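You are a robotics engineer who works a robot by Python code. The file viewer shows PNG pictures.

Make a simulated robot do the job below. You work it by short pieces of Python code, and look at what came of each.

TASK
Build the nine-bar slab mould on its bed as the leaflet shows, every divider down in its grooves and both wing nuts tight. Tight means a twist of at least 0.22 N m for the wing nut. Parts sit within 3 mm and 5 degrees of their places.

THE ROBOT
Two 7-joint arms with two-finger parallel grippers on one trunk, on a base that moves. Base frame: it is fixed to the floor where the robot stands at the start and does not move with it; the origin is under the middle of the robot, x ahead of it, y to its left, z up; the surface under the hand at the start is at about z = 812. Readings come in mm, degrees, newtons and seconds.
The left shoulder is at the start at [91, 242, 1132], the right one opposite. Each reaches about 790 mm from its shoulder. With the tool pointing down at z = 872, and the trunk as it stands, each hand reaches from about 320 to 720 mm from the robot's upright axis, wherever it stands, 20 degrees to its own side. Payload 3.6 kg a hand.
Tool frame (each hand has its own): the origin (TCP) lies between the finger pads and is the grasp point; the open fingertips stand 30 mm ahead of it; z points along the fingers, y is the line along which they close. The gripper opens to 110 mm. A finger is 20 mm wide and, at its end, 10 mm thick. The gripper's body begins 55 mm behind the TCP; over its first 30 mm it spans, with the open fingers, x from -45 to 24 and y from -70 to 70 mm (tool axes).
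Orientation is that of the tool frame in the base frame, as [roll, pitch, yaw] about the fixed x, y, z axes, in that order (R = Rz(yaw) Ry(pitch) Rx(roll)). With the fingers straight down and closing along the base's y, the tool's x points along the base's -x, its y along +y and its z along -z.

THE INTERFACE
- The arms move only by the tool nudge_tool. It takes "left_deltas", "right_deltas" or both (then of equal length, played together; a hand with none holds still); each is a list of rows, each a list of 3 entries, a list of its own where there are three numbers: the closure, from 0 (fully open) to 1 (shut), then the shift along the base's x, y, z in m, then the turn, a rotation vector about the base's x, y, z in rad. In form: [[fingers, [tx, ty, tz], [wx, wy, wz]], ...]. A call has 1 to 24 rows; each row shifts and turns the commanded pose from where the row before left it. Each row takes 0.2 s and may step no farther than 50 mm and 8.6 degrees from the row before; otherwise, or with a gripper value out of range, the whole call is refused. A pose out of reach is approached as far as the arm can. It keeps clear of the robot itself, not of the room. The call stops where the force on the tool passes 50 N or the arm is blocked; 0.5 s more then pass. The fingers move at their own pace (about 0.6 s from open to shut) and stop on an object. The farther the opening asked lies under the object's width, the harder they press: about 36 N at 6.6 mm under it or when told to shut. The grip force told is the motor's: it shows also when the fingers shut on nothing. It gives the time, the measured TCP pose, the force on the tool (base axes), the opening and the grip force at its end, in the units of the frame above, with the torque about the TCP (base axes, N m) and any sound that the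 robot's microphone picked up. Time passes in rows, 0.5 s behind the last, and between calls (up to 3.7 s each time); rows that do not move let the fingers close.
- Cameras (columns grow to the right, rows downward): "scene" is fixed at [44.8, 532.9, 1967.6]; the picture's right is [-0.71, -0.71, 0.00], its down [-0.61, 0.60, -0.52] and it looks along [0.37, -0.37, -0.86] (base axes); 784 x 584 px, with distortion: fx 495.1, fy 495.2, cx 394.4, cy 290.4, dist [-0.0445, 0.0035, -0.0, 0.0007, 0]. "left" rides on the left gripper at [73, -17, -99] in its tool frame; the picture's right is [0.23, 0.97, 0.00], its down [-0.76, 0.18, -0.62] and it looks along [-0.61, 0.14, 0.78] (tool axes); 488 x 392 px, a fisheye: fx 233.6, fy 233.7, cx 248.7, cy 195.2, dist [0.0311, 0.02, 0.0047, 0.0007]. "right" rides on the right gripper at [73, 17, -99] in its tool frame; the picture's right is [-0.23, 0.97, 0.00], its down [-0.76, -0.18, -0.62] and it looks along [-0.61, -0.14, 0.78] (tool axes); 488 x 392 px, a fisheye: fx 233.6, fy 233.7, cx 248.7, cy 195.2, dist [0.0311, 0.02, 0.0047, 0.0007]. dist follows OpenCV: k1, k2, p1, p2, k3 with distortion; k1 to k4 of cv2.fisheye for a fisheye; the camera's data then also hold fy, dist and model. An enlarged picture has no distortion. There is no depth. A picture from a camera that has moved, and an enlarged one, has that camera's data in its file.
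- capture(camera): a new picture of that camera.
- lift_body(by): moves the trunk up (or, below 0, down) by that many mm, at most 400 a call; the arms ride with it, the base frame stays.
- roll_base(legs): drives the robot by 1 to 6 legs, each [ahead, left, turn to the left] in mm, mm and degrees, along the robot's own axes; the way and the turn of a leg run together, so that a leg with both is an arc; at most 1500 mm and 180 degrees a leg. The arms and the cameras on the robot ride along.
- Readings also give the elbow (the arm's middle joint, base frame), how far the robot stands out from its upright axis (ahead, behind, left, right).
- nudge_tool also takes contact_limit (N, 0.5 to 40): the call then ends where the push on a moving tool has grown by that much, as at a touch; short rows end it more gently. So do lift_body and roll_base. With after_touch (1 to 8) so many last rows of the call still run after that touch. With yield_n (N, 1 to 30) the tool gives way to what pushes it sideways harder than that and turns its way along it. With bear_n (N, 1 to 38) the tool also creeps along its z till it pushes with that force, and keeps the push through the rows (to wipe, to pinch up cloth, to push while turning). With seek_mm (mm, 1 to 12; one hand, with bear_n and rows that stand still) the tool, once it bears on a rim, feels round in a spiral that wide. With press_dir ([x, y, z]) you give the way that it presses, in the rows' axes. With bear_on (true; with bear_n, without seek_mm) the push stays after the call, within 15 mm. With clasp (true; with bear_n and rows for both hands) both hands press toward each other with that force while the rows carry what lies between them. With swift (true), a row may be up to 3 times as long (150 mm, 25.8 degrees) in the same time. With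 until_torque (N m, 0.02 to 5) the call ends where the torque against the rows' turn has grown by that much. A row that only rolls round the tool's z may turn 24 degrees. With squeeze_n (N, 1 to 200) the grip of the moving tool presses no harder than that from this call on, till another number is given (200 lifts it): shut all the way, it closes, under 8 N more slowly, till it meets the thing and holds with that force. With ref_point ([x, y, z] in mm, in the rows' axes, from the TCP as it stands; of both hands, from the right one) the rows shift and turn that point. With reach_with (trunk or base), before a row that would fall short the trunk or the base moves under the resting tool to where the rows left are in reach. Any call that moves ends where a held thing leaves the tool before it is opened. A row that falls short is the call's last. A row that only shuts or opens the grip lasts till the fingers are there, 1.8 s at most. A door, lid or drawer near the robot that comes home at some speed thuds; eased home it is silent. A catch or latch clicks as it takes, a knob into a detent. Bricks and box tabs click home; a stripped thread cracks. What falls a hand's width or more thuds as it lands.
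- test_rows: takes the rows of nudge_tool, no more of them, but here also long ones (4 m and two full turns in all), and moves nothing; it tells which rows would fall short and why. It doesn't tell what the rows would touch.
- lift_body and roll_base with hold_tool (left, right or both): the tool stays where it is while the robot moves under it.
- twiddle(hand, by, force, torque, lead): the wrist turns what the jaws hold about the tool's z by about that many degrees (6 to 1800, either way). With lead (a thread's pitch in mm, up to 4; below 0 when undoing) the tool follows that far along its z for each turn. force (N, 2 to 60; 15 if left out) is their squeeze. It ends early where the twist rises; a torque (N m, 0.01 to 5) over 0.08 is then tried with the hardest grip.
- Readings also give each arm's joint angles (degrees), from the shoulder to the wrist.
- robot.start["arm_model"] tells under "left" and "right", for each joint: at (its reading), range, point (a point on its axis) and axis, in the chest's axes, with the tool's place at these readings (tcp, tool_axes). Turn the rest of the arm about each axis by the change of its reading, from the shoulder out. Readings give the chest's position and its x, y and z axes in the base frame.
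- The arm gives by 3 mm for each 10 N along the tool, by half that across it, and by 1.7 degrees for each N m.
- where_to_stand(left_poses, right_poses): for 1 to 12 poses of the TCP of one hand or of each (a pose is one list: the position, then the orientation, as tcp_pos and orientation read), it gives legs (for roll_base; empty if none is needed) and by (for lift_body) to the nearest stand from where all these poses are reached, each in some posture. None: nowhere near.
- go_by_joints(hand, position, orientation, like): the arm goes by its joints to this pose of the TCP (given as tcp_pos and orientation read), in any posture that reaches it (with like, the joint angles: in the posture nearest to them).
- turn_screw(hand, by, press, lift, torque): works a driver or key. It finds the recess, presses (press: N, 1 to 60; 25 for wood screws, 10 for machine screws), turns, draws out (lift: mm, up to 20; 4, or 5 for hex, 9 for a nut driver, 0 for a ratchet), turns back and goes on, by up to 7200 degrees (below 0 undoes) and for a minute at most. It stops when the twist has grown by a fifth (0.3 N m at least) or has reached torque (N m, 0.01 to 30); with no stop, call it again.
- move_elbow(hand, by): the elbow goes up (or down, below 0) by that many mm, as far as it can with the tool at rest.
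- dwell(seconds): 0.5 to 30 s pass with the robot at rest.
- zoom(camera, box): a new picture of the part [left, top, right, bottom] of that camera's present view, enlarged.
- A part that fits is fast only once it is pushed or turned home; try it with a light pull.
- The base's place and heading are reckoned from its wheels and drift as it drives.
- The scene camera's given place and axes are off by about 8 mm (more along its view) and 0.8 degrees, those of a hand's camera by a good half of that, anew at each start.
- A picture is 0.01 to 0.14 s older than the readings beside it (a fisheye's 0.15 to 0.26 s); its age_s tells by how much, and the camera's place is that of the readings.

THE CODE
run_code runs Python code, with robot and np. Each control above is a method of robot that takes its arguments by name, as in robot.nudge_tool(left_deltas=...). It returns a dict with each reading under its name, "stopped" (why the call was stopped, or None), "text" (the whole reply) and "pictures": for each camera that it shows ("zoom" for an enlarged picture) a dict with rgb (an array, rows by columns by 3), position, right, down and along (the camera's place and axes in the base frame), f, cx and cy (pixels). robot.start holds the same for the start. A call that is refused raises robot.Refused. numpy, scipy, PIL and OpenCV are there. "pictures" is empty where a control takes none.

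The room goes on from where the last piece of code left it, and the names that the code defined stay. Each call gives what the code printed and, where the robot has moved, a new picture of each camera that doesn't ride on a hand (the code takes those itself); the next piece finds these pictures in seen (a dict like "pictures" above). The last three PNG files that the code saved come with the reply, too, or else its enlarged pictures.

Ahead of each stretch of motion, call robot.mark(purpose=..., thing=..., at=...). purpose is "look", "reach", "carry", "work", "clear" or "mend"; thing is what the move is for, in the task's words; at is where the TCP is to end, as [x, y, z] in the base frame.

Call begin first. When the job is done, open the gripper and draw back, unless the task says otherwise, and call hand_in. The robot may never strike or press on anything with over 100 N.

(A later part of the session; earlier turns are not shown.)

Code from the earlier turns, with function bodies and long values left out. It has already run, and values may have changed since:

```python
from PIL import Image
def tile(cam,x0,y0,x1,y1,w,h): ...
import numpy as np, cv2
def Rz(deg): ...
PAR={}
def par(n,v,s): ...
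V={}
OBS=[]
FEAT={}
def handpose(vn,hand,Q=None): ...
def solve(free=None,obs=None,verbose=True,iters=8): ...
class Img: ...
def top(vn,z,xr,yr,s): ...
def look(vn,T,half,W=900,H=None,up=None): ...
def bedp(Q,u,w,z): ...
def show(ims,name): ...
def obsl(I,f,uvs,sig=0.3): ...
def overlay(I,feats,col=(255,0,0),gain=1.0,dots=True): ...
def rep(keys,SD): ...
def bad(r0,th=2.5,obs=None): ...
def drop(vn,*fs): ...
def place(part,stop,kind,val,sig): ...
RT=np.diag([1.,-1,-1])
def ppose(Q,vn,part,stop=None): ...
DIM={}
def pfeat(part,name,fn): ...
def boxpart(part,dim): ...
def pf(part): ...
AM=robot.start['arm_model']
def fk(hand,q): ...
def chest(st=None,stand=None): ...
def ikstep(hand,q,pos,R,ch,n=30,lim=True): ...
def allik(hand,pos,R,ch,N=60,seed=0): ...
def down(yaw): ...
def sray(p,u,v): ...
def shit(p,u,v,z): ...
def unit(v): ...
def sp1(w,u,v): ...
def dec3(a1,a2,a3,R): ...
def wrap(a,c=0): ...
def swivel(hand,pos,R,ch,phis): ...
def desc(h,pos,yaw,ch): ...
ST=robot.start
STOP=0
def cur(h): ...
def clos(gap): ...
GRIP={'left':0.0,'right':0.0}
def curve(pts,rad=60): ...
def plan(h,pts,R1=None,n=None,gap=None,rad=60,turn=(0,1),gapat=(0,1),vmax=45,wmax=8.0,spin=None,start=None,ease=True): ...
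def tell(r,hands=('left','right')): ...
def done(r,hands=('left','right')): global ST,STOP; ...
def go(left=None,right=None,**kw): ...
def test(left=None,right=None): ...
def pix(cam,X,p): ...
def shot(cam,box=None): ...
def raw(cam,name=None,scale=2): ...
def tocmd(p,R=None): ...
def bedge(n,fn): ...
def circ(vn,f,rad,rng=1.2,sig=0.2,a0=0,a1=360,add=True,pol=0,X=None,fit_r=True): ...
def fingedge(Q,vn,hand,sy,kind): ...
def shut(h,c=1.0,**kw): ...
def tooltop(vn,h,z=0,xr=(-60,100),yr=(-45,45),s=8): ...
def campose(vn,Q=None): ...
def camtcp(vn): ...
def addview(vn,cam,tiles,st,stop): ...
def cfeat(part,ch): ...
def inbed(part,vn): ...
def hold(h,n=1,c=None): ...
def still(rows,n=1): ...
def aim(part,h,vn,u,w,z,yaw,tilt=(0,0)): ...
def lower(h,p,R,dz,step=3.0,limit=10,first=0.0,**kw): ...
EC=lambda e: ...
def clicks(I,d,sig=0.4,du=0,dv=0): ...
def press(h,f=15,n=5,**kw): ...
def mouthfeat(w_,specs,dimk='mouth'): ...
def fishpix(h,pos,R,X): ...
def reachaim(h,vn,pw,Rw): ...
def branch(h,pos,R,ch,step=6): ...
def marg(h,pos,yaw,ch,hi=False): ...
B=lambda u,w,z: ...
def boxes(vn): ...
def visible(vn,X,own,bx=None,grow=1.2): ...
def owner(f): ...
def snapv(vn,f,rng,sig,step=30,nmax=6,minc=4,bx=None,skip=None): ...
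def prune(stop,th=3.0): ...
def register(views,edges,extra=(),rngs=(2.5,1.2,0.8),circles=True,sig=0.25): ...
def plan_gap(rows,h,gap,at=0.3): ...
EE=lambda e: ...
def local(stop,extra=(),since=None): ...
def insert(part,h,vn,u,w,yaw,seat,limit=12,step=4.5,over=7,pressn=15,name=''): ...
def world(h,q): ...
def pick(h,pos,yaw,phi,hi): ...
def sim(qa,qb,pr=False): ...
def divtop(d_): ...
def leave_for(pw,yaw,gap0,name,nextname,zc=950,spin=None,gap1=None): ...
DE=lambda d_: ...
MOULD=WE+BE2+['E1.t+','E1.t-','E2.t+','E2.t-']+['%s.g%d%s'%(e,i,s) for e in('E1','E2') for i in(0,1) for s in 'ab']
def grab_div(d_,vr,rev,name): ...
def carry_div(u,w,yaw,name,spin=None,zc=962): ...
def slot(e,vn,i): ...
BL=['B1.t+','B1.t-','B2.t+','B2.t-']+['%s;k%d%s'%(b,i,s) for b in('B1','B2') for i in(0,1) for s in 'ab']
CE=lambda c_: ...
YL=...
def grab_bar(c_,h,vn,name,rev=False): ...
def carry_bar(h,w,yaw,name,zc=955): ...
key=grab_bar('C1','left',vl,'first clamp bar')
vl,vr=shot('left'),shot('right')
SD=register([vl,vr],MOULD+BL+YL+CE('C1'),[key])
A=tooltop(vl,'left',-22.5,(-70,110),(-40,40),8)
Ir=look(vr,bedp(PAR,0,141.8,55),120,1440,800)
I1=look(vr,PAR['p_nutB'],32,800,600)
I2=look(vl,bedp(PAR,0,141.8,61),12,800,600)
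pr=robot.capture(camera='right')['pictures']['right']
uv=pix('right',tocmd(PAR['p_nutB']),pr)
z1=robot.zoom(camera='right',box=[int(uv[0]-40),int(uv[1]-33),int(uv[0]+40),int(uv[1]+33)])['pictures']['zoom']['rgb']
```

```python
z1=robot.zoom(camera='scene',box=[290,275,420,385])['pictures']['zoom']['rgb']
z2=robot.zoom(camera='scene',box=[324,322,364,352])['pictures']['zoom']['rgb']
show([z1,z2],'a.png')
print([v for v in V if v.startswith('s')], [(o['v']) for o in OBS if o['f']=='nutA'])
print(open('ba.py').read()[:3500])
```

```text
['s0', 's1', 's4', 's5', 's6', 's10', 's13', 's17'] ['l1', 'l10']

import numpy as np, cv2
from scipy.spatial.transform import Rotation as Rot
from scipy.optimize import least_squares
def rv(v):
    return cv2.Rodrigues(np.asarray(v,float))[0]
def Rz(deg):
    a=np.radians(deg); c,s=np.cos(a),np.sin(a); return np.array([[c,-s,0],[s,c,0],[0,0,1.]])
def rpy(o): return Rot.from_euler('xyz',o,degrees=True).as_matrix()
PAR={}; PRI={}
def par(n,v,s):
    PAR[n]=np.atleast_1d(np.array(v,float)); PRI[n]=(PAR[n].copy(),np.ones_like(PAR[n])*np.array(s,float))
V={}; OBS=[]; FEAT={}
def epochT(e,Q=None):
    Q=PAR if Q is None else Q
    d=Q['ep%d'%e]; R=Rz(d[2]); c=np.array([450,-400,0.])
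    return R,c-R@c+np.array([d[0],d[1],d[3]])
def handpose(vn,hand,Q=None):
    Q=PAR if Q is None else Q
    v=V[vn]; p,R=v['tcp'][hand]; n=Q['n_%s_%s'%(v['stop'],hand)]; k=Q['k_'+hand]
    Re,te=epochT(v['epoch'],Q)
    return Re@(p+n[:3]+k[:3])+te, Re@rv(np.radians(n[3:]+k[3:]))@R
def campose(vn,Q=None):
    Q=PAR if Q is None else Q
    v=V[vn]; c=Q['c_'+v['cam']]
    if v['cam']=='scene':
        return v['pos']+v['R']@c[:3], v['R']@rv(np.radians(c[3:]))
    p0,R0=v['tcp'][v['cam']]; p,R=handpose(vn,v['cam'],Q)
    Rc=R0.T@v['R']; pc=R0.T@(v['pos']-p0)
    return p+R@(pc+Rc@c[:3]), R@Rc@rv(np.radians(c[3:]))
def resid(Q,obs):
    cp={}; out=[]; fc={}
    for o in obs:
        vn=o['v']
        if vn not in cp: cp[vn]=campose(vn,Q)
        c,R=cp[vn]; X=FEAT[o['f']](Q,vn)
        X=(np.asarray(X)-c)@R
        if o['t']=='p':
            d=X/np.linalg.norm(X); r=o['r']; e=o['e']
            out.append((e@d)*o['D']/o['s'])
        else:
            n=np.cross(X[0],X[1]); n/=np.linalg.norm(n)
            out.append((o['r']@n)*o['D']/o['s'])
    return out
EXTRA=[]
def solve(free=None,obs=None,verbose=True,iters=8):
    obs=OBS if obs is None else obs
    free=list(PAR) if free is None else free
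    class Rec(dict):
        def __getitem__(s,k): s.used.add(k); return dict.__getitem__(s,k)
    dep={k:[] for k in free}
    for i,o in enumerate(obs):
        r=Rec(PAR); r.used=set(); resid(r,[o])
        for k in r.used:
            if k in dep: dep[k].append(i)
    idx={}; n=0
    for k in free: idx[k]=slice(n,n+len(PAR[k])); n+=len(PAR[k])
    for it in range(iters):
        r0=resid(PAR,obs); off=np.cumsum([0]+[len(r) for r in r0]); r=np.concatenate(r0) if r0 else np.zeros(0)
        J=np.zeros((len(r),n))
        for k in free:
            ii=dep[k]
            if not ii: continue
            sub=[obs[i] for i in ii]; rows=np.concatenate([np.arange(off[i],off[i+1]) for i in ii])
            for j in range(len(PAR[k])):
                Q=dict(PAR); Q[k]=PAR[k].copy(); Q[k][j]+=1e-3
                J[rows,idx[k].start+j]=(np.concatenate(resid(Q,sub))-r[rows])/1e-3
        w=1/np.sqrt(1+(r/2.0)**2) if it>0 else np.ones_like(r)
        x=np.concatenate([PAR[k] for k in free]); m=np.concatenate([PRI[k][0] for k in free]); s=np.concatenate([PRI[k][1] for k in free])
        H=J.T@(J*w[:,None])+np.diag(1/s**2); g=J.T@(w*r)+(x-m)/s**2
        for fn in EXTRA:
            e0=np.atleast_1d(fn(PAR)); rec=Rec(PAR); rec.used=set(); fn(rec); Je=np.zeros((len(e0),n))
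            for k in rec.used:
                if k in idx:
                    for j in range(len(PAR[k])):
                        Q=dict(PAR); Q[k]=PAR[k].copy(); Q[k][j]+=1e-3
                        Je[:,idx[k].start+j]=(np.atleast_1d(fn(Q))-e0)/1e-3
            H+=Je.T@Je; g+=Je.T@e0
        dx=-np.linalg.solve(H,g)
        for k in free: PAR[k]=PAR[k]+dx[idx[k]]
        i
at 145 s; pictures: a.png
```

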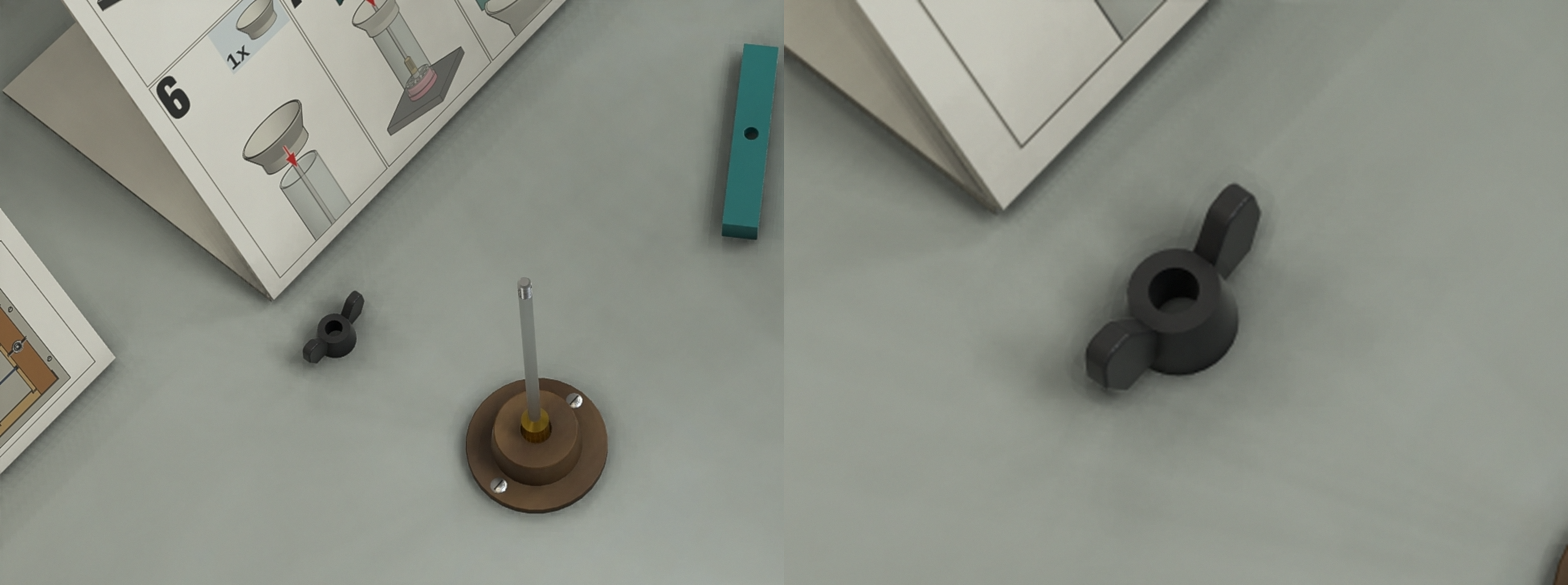

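```python
vs='s'+str(STOP)
t=tile('scene',230,130,450,385,130,98)+tile('scene',324,322,364,352,40,30)
addview(vs,'scene',t,ST,STOP)
Ia=top(vs,PAR['tz'][0]+19.5,(490,580),(215,305),9)
Ib=top(vr,PAR['tz'][0]+19.5,(545,635),(-270,-180),9)
show([np.clip(Ia.rgb*1.8,0,255).astype(np.uint8),np.clip(Ib.rgb*1.8,0,255).astype(np.uint8)],'a.png')
Ic=look(vs,[600,100,880],330,1000,1000); show([Ic.rgb],'b.png')
```

```text
at 145 s; pictures: a.png, b.png
```

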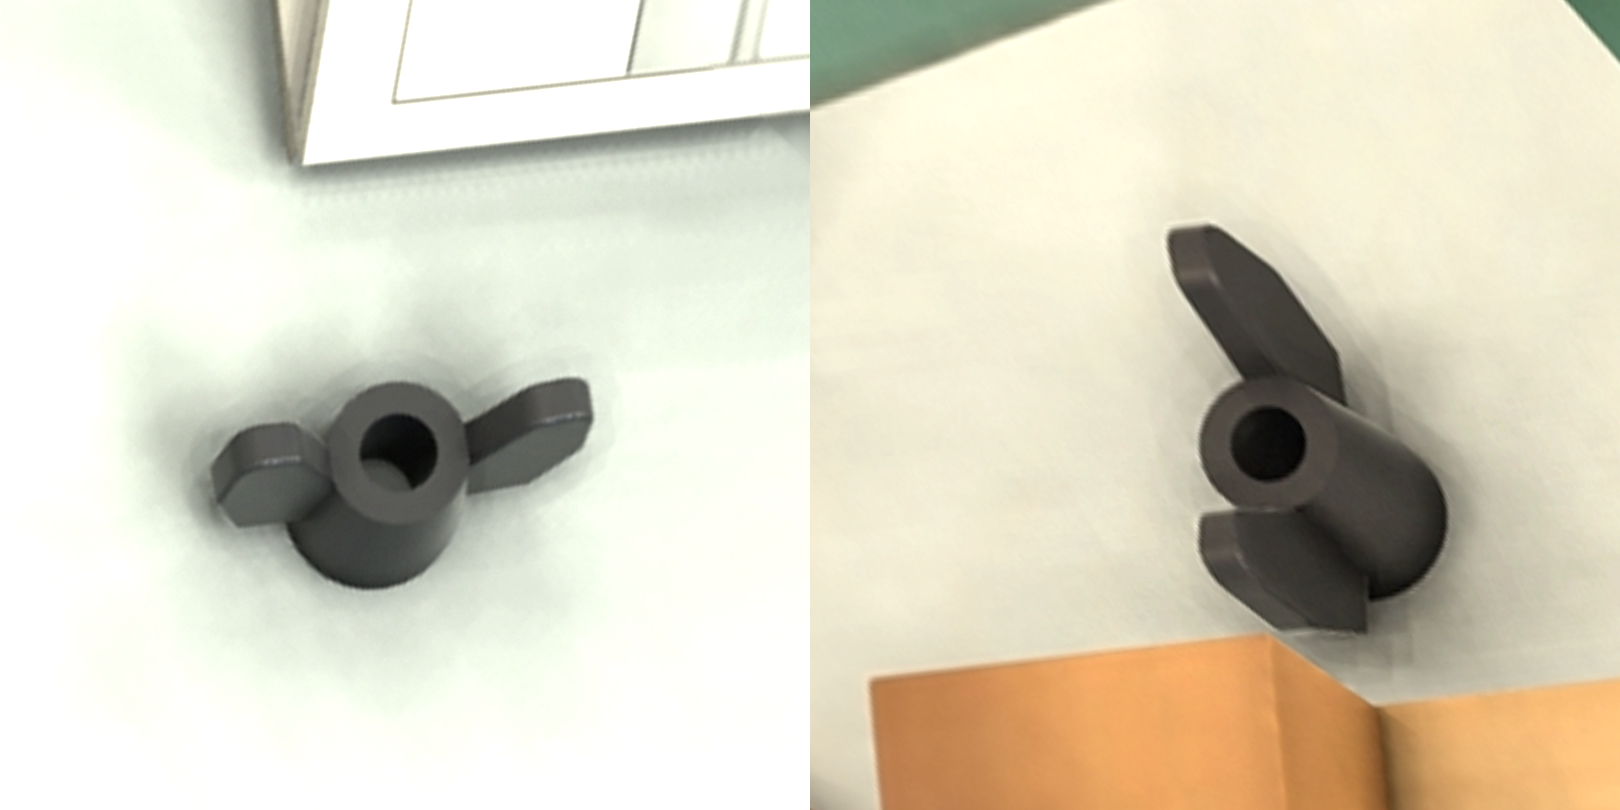

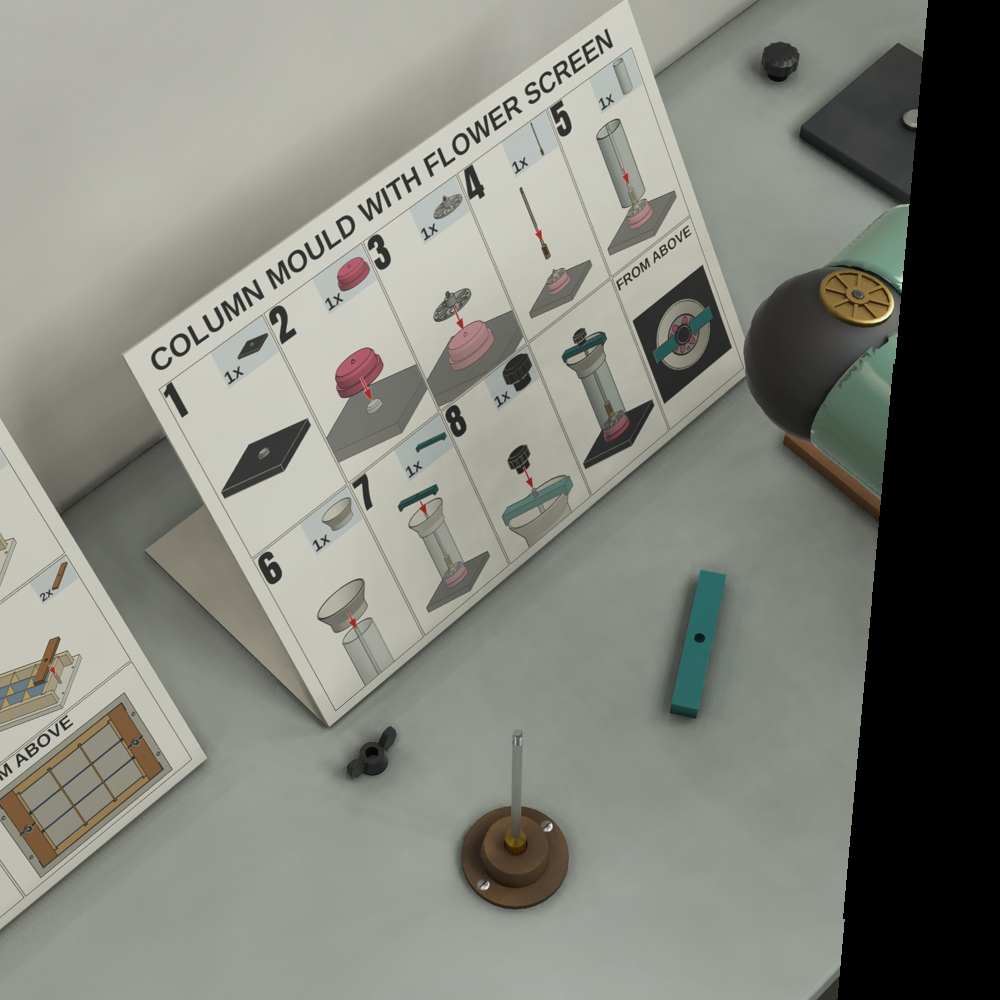

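```python
tz=PAR['tz'][0]
bl=Ic.hit(330,727,tz); br=Ic.hit(592,495,tz); e=unit(br-bl); c,_=campose(vs)
def onplane(u,v,p0,n):
    d=Ic.pt(u,v)-c; return c+d*((p0-c)@n)/(d@n)
tl=onplane(122,355,bl,e); print('leaflet',bl,br,e,tl,'slope',np.degrees(np.arctan2(tl[2]-tz,np.linalg.norm((tl-bl)[:2]))))
print('slab leaflet corner',Ic.hit(207,760,tz))
nA=Ia.hit(398,453,tz+13); print('nutA',nA, 'nutB',Ib.hit(1268-810,442,tz+13))
rb=Ic.hit(515,857,tz+3); print('rod',rb, [Ic.hit(517,735,z).round(0) for z in (940,960,976)])
print(AM['left']['range'],AM['right']['range'])
ch=chest(ST); ql=np.array(ST['left_joint angles']); 
for yaw in (98.7,278.7):
    p,R=tocmd([nA[0],nA[1],tz+33],down(yaw))
    r=test(left=plan('left',[cur('left')[0]+[0,0,90],[p[0],p[1],990],p],R,spin=yaw-186.4,turn=(0.2,0.8)))
    q=ql.copy()
    for pp,RR in plan.poses: q,e_,el=ikstep('left',q,pp,RR,ch)
    P=ch[0]+fk('left',q)[2]@ch[1].T; print(yaw,q.round(0),e_,P.round(0))
```

```text
leaflet [569.72 266.39 800.76] [603.6   14.1  800.76] [ 0.13 -0.99  0.  ] [ 713.53  285.71 1071.06] slope 61.77107396853145
slab leaflet corner [599.88 343.27 800.76]
nutA [532.37 259.14 813.76] nutB [ 590.32 -225.16  813.76]
rod [421.75 228.41 803.76] [array([436., 217., 940.]), array([428., 223., 960.]), array([422., 228., 976.])]
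[[-66.0, 170.0], [-23.0, 147.0], [-147.0, 147.0], [2.0, 144.0], [-164.0, 164.0], [-164.0, 164.0], [-172.0, 172.0]] [[-66.0, 170.0], [-23.0, 147.0], [-147.0, 147.0], [2.0, 144.0], [-164.0, 164.0], [-164.0, 164.0], [-172.0, 172.0]]
test: every row is in reach
98.7 [  70.   62.  -65.   77.  109. -101.  -42.] 0.17191877354463259 [[ 121.  -73. 1135.]
 [ 116.   -5. 1135.]
 [ 147.   80. 1113.]
 [ 246.  270. 1059.]
 [ 340.  286. 1043.]
 [ 533.  261. 1024.]
 [ 533.  261.  969.]]
test: every row is in reach
278.7 [ 101.   63. -111.   77.  119.  -82.  131.] 0.18621559376288133 [[ 121.  -73. 1135.]
 [ 116.   -5. 1135.]
 [ 152.   81. 1135.]
 [ 262.  272. 1124.]
 [ 352.  288. 1094.]
 [ 533.  261. 1024.]
 [ 533.  261.  969.]]
at 145 s; pictures: scene
```

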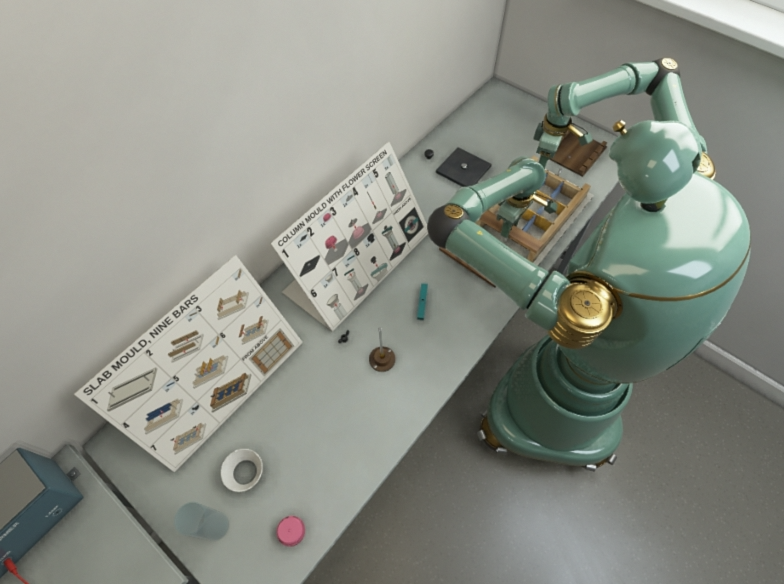

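```python
c1=inbed('C1',vl); print(c1)
p,R=cur('left'); pA,RA=tocmd([nA[0],nA[1],tz+86],down(278.7))
L=hold('left',2,clos(50))
g0=GRIP['left']; GRIP['left']=clos(50)
L2=plan('left',[p+[0,0,70],[525,0,968],[pA[0],pA[1],968],pA],RA,rad=[40,120,50],spin=92,turn=(0.1,0.5))
posesL=[(p,R)]*2+plan.poses
L+=plan_gap(L2,'left',42,0.5); GRIP['left']=g0
q=PAR['C2@0']; pr,Rr_=cur('right'); pC,RC=tocmd([q[0],q[1],tz+72],down(q[5]))
n0=7
R2=plan('right',[[pC[0],pC[1],972],pC],RC,rad=70,n=len(L)-n0,turn=(0.05,0.7)); posesR=[(pr,Rr_)]*n0+plan.poses
Rr=hold('right',n0)+R2
print(len(L),len(Rr),[int(np.linalg.norm(a[0]-b[0])) for a,b in zip(posesL,posesR)])
print([b[0].round(0).tolist() for b in posesR[n0:]])
L=still(L,2); Rr=still(Rr,2)
ok=test(left=L,right=Rr)
```

```text
[  0.3  141.83  56.69  -0.16  -0.13 179.96]
25 25 [211, 211, 202, 204, 220, 239, 259, 266, 263, 260, 257, 255, 254, 252, 251, 250, 266, 286, 306, 329, 358, 394, 415, 415, 414]
[[478.0, -443.0, 985.0], [477.0, -420.0, 984.0], [475.0, -397.0, 983.0], [473.0, -373.0, 982.0], [472.0, -350.0, 981.0], [470.0, -327.0, 980.0], [468.0, -304.0, 979.0], [466.0, -281.0, 978.0], [465.0, -258.0, 977.0], [463.0, -235.0, 976.0], [461.0, -212.0, 975.0], [460.0, -189.0, 970.0], [458.0, -169.0, 959.0], [457.0, -155.0, 941.0], [457.0, -148.0, 919.0], [457.0, -147.0, 896.0], [457.0, -147.0, 880.0], [457.0, -147.0, 873.0]]
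test: every row is in reach
at 145 s; pictures: scene
```

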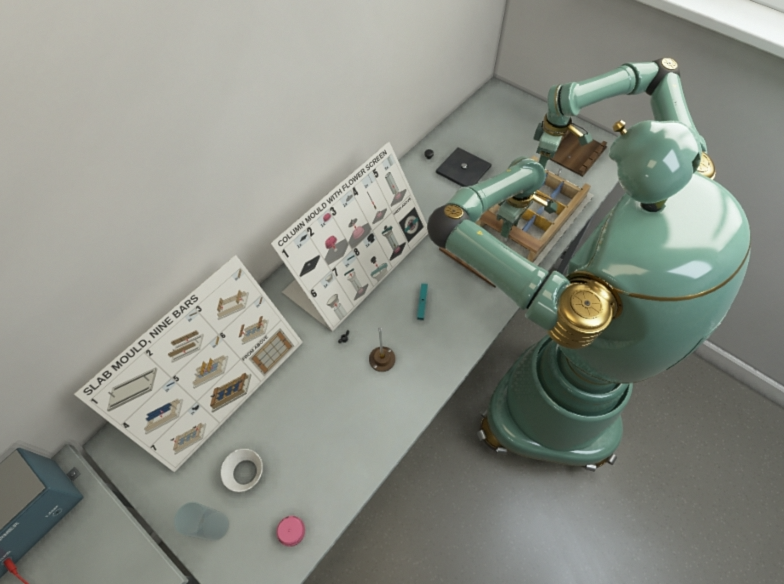

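```python
robot.mark(purpose='clear',thing='first clamp bar',at=cur('left')[0].tolist())
go(left=L[:1])
place('C1',STOP,'bed',c1,[0.4,0.4,0.3,0.1,0.1,0.3])
robot.mark(purpose='reach',thing='second clamp bar (right hand) and first wing nut (left hand)',at=pC.round(1).tolist())
go(left=L[2:-1],right=Rr[2:-1])
vl,vr=shot('left'),shot('right')
Il=top(vl,tz+13,(480,590),(200,320),7); Ir=top(vr,tz+11.5,(335,575),(-200,-100),4)
show([np.clip(Il.rgb*1.6,0,255).astype(np.uint8),overlay(Ir,CE('C2')+['C2.h'])],'a.png')
```

```text
t 145.7 stopped: None
  left [430.8, -270.1, 896.0] [-179.7, 0.2, -173.6] F [0.2, -0.5, -0.6] T [0.0, -0.02, 0.01] gap 50.2 grip 0.0 
     q [103.7, 4.3, -101.0, 104.7, 117.7, -94.0, 130.3] elbow [428.5, 15.2, 1144.0]
  * left_mean force [0.19, 0.29, 0.7]
  * right_mean force [-0.4, -0.24, 0.17]
  * left joints allow a turn about the tool's z of [330.0, -90.0]
  chest [116.1, -248.0, 1138.8] base [45.8, -251.1, 4.7]
t 150.9 stopped: None
  left [533.9, 261.4, 887.8] [-179.9, -0.2, -81.3] F [-0.1, -0.9, 0.5] T [-0.04, 0.02, -0.04] gap 42.6 grip 0.0 
     q [117.4, 63.1, -124.5, 80.2, 125.8, -85.0, 132.1] elbow [258.8, 275.4, 1160.7]
  right [455.7, -148.4, 872.4] [-179.9, 0.1, -175.3] F [0.0, -0.4, 0.8] T [-0.01, 0.03, 0.0] gap 54.1 grip 0.0 
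     q [101.4, -0.9, -103.1, 92.0, 117.0, -91.9, 120.0] elbow [461.2, -428.3, 1128.2]
  * left joints allow a turn about the tool's z of [310.0, -40.0]
  * right joints allow a turn about the tool's z of [90.0, -320.0]
  chest [116.7, -246.8, 1137.2] base [45.8, -251.1, 4.7]
at 151 s; pictures: scene, a.png
```

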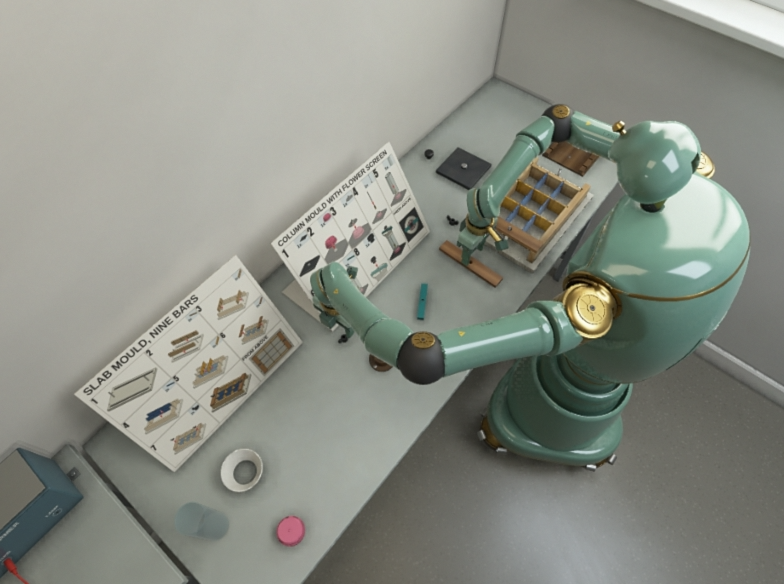

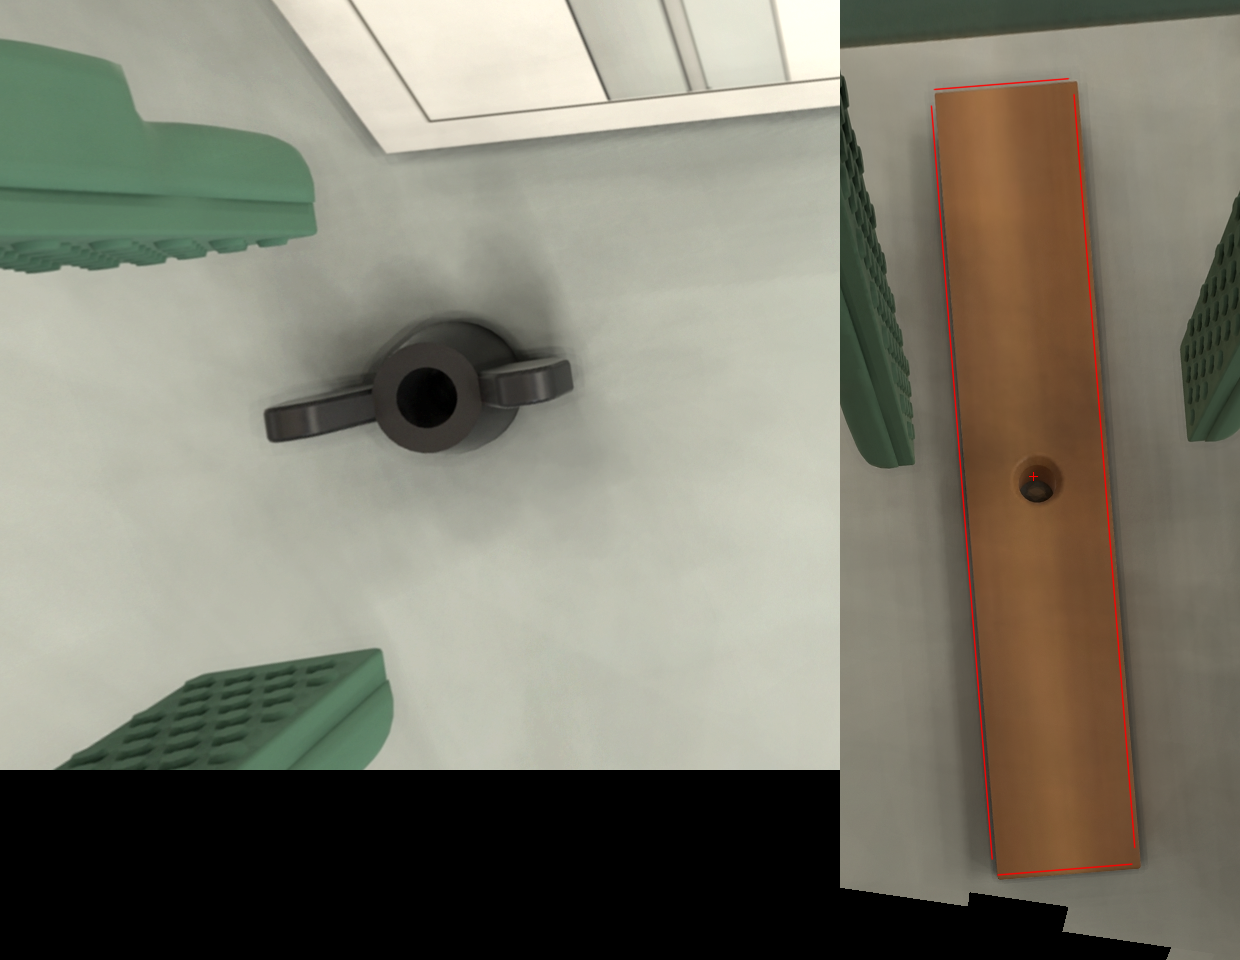

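```python
par('dN',[7.9,10.0,13.0,2.5,7.0,17.0],[0.3,0.4,0.8,0.3,1.0,1.0])
for n_,pos,yaw in(('NA',nA,279.0),('NB',[590.8,-224.2],186.1)):
    DIM[n_]='dN'
    place(n_,0,'table',[pos[0],pos[1],0,0,0,yaw],[3,3,0.01,0.01,0.01,3])
    pfeat(n_,'h',lambda d:[0,0,0]); pfeat(n_,'b',lambda d:[0,0,-d[2]])
    for s,sg in(('+',1),('-',-1)): pfeat(n_,'w'+s,lambda d,sg=sg:[sg*d[5],0,d[4]])
clicks(Il,{'NA.h':(427,397)},0.2); clicks(Il,{'NA.w-':(293,423),'NA.w+':(518,384)},0.4)
clicks(Ia,{'NA.h':(398,453)},0.6); clicks(Ia,{'NA.w-':(270,442),'NA.w+':(560,397)},0.7)
clicks(Ib,{'NB.h':(1268,442)},0.3,du=810); clicks(Ib,{'NB.w-':(1190,248),'NB.w+':(1220,535)},0.5,du=810)
clicks(Ir,{'C2.h':(1036,479)},0.3,du=840)
SD,_=solve(['NA@0','NB@0','dN','n_%d_left'%STOP],[o for o in OBS if o['f'].startswith(('NA.','NB.'))],verbose=False)
rep(['NA@0','NB@0','dN','n_%d_left'%STOP],SD)
SD=register([vr],CE('C2')+MOULD+CE('C1'),['C2@0'])
rep(['C2@0'],SD)
def ring(I,im,part,z,r,col=(255,0,0),vn=None):
    p,R=ppose(PAR,I.vn,part)
    for a in np.radians(np.arange(0,360,12)):
        uv=I.uv(p+R@np.array([r*np.cos(a),r*np.sin(a),z])); cv2.circle(im,(int(round(uv[0])),int(round(uv[1]))),1,col,-1)
def nutov(I,part,gain=1.8,extra=()):
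    im=overlay(I,[part+'.'+k for k in('h','b','w+','w-')]+list(extra),gain=gain); d=PAR['dN']; ring(I,im,part,0,d[0]); ring(I,im,part,-d[2],d[1],(0,255,0)); return im
I1=look(vl,FEAT['NA.h'](PAR,vl),26,640,640); I2=look('r58',FEAT['NB.h'](PAR,'r58'),26,640,640); I3=look(vs,FEAT['NA.h'](PAR,vs),26,640,640)
show([nutov(I1,'NA'),nutov(I2,'NB'),nutov(I3,'NA')],'a.png')
ch=chest(ST); q=np.array(ST['left_joint angles']); p,R=cur('left')
q2,_,_=ikstep('left',q,p-[0,0,55],R,ch); P=ch[0]+fk('left',q2)[2]@ch[1].T
ts=np.linspace(0,1,50)[:,None]; seg=P[4]+(P[5]-P[4])*ts; print('forearm axis to rod tip',np.linalg.norm(seg-tocmd([422,228,976]),axis=1).min())
show([raw('left')],'b.png')
```

```text
NA@0 [532.77 259.08  -0.    -0.    -0.   279.53] +- [0.48 0.4  0.01 0.01 0.01 0.88]
NB@0 [ 590.61 -224.89   -0.     -0.     -0.    185.92] +- [0.56 0.7  0.01 0.01 0.01 1.38]
dN [ 7.9  10.   12.77  2.5   7.66 15.91] +- [0.3  0.4  0.7  0.3  0.44 0.23]
n_60_left [-0.38 -0.14  0.46  0.01  0.01 -0.01] +- [0.59 0.69 1.19 0.2  0.2  0.2 ]
registered ['r60'] points 57 dropped 0 rms 0.47
C2@0 [ 455.86 -148.34   -0.     -0.     -0.    184.67] +- [0.29 0.16 0.01 0.01 0.01 0.1 ]
forearm axis to rod tip 99.453953264531
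at 151 s; pictures: a.png, b.png
```

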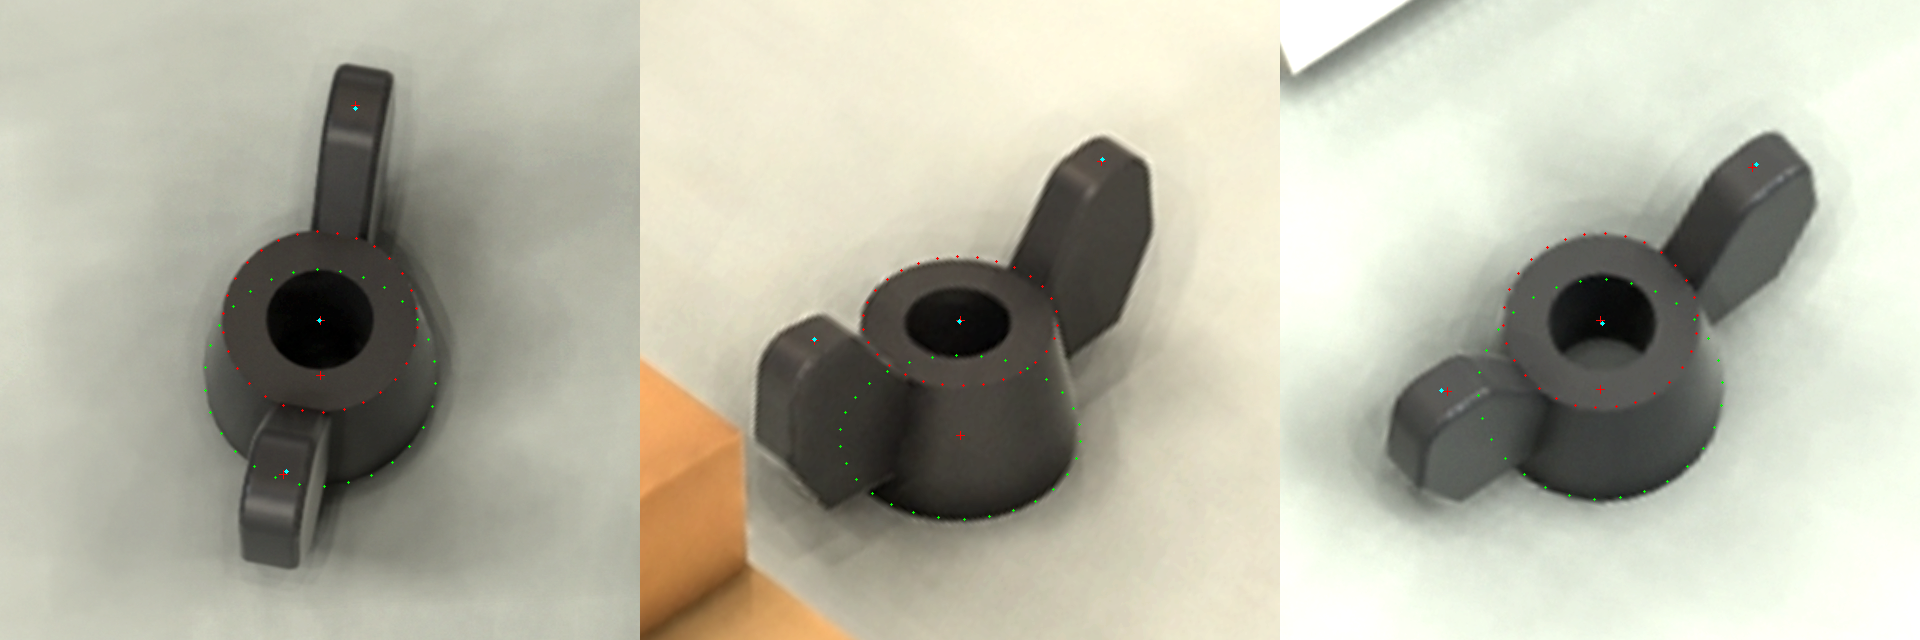

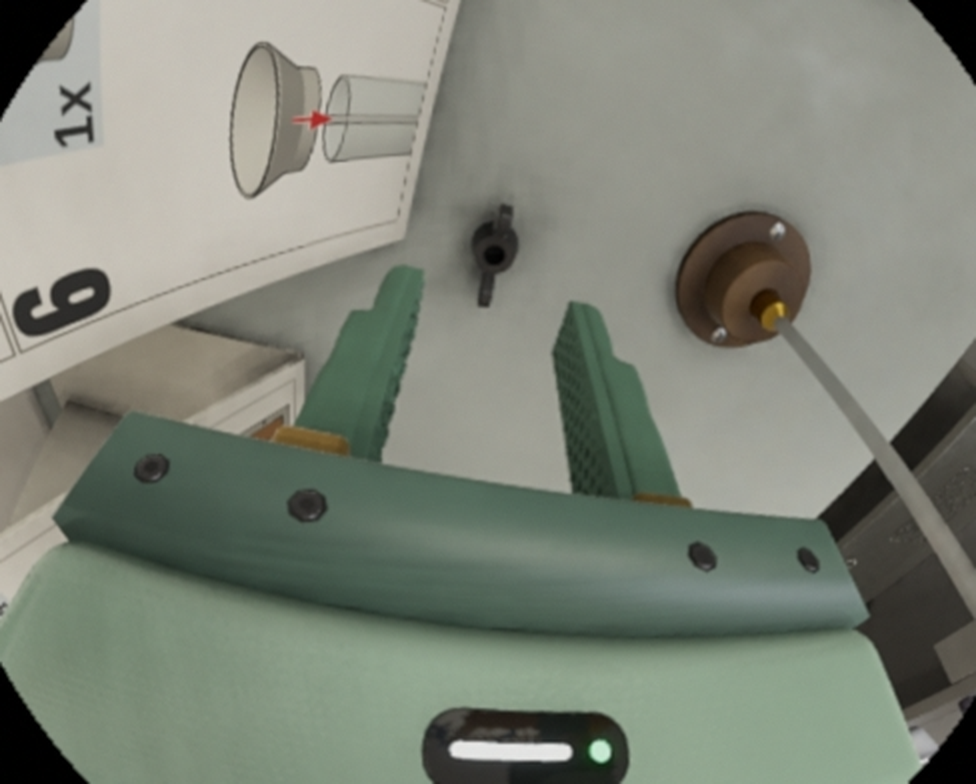

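```python
up_=unit(tl-bl); nrm=np.cross(e,up_)
def leafimg(vn): return Img(vn,bl-e*10+up_*190,e/4,-up_/4,640,800)
Ja,Jb=leafimg(vs),leafimg(vl)
show([Ja.rgb,Jb.rgb,(Ja.rgb//2+Jb.rgb//2)],'a.png')
print('body end to leaflet plane', [(round(float((np.array([532.8,259.1,tz+32.5+dz])+Rz(279.5)@[dx,70,0]-bl)@nrm),1)) for dz in(55,85) for dx in(-45,24)])
```

```text
body end to leaflet plane [14.1, 12.2, 28.3, 26.3]
at 151 s; pictures: a.png
```

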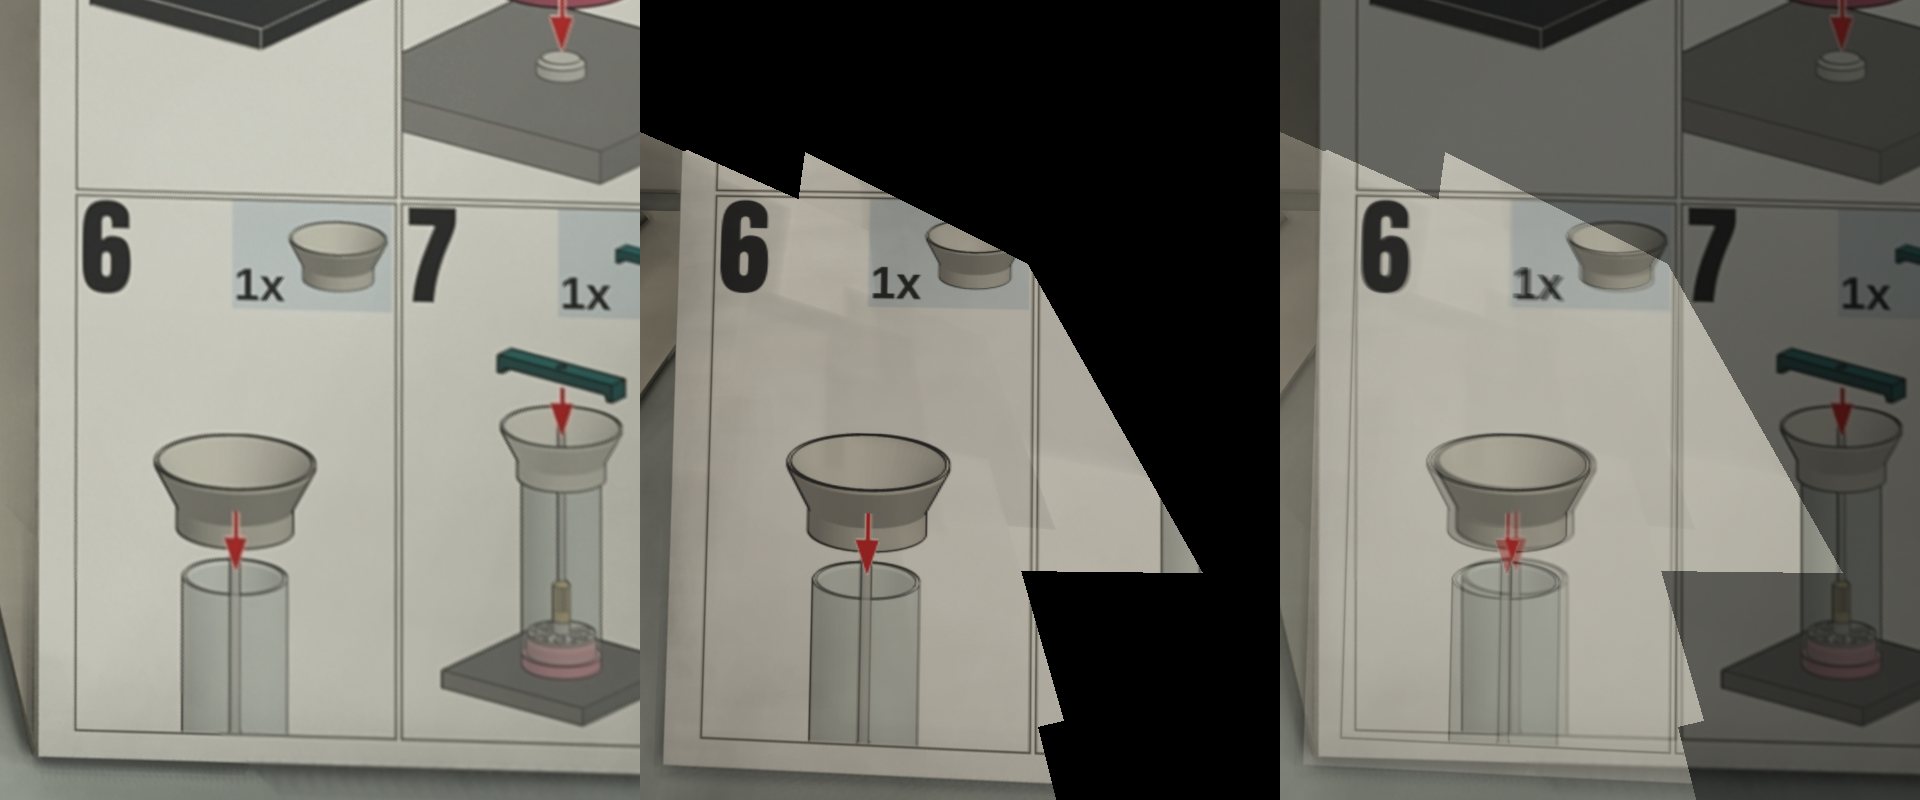

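```python
qa=PAR['NA@0']; pl,Rl=reachaim('left',vl,[qa[0],qa[1],tz+32.2],down(qa[5]))
q=PAR['C2@0']; p1,R1=reachaim('right',vr,[q[0],q[1],tz+32.5],down(q[5]))
L=plan_gap(plan('left',[pl+[0,0,25],pl],Rl,rad=15,vmax=15),'left',32,0.0)
Rr=plan('right',[p1+[0,0,22],p1],R1,rad=15,vmax=15,n=len(L))
robot.mark(purpose='reach',thing='second clamp bar (right hand) and first wing nut (left hand)',at=p1.round(1).tolist())
go(left=still(L),right=still(Rr))
vl=shot('left')
A=tooltop(vl,'left',-19.4,(-35,35),(-28,28),14)
show([nutov(A,'NA',1.6)],'a.png')
p,R=handpose(vl,'left'); print((R@RT).T@(FEAT['NA.h'](PAR,vl)-p))
```

```text
t 152.6 stopped: None
  left [533.4, 261.3, 831.5] [179.8, -0.2, -80.8] F [0.5, -0.1, 0.2] T [0.02, -0.04, 0.0] gap 32.3 grip 0.0 
     q [106.3, 61.1, -120.8, 76.3, 121.3, -77.1, 128.9] elbow [267.8, 268.2, 1138.8]
  right [455.4, -145.6, 832.4] [-179.8, 0.0, -175.3] F [-1.2, -0.6, -0.7] T [-0.01, 0.04, 0.0] gap 54.1 grip 0.0 
     q [95.2, -1.5, -104.7, 88.9, 110.7, -90.0, 118.4] elbow [458.0, -426.8, 1097.8]
  * left joints allow a turn about the tool's z of [310.0, -50.0]
  * right joints allow a turn about the tool's z of [80.0, -300.0]
  chest [115.0, -247.6, 1141.4] base [45.8, -251.1, 4.7]
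[  0.49   0.05 -18.16]
at 153 s; pictures: scene, a.png
```

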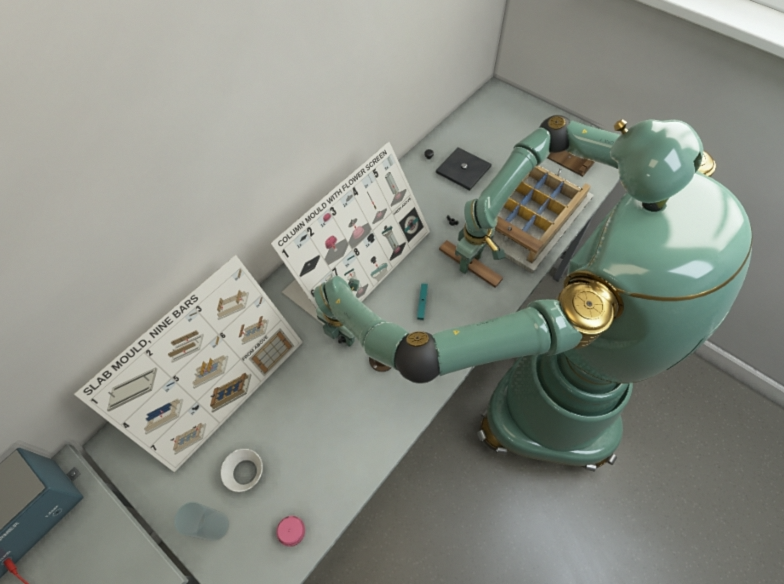

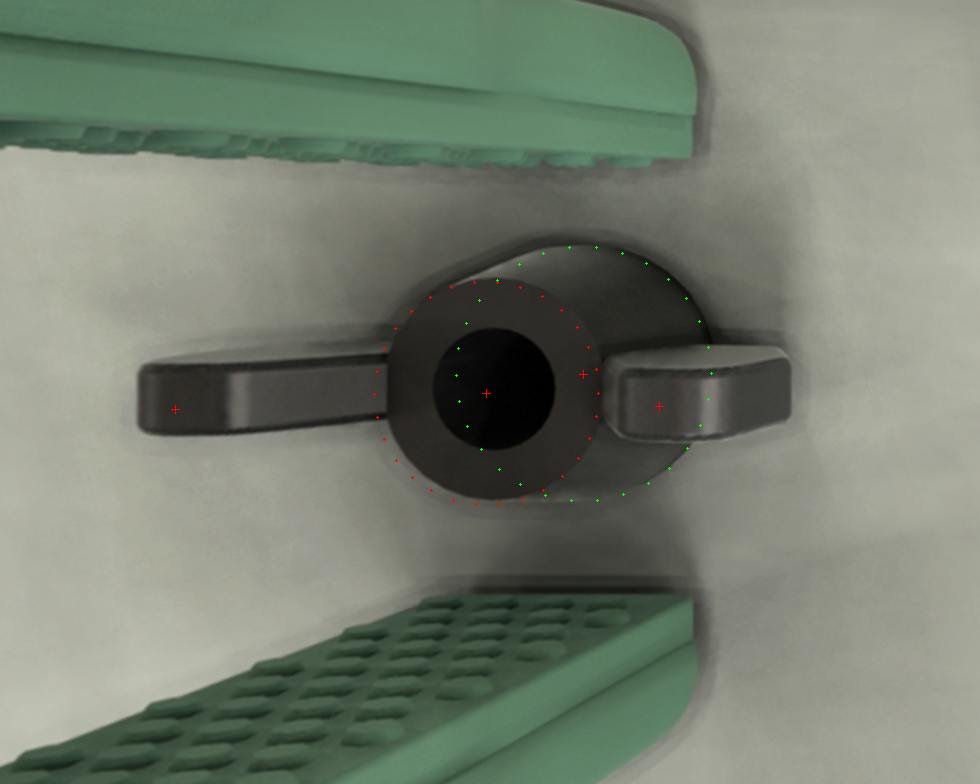

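```python
go(left=hold('left',1,1.0),right=hold('right',1,1.0))
place('C2',STOP,'right',[0,0,PAR['dC'][2]-32.0,0,0,0],[3,0.5,2.5,0.7,0.6,0.4]); key='C2@%d'%STOP
place('NA',STOP,'left',[0.3,0,-19.3,0,0,0],[1,0.3,1.2,0.7,1.5,2]); keyA='NA@%d'%STOP
vl,vr=shot('left'),shot('right')
A=tooltop(vl,'left',-19.4,(-35,35),(-22,22),14); B=tooltop(vr,'right',-21,(-20,102),(-25,25),8)
show([nutov(A,'NA',1.6),overlay(B,CE('C2')+['C2.h'])],'a.png')
```

```text
t 153.7 stopped: None
  left [532.5, 260.6, 832.4] [179.9, -0.2, -80.2] F [-0.2, 1.0, 0.5] T [0.01, 0.04, -0.01] gap 18.6 grip 36.1 
     q [106.3, 61.0, -120.9, 76.3, 121.3, -77.0, 129.4] elbow [265.2, 269.8, 1138.6]
  right [457.2, -145.8, 833.4] [-179.8, 0.0, -175.3] F [0.1, 1.2, 1.3] T [0.04, -0.07, 0.0] gap 35.6 grip 35.9 
     q [95.3, -1.5, -104.6, 88.9, 110.9, -90.1, 118.3] elbow [457.6, -423.8, 1098.7]
  * left_mean force [0.24, -0.05, 0.22]
  * right_mean force [0.01, 0.28, 0.63]
  * left joints allow a turn about the tool's z of [310.0, -50.0]
  * right joints allow a turn about the tool's z of [80.0, -300.0]
  chest [114.7, -247.5, 1141.4] base [45.8, -251.1, 4.7]
at 154 s; pictures: scene, a.png
```

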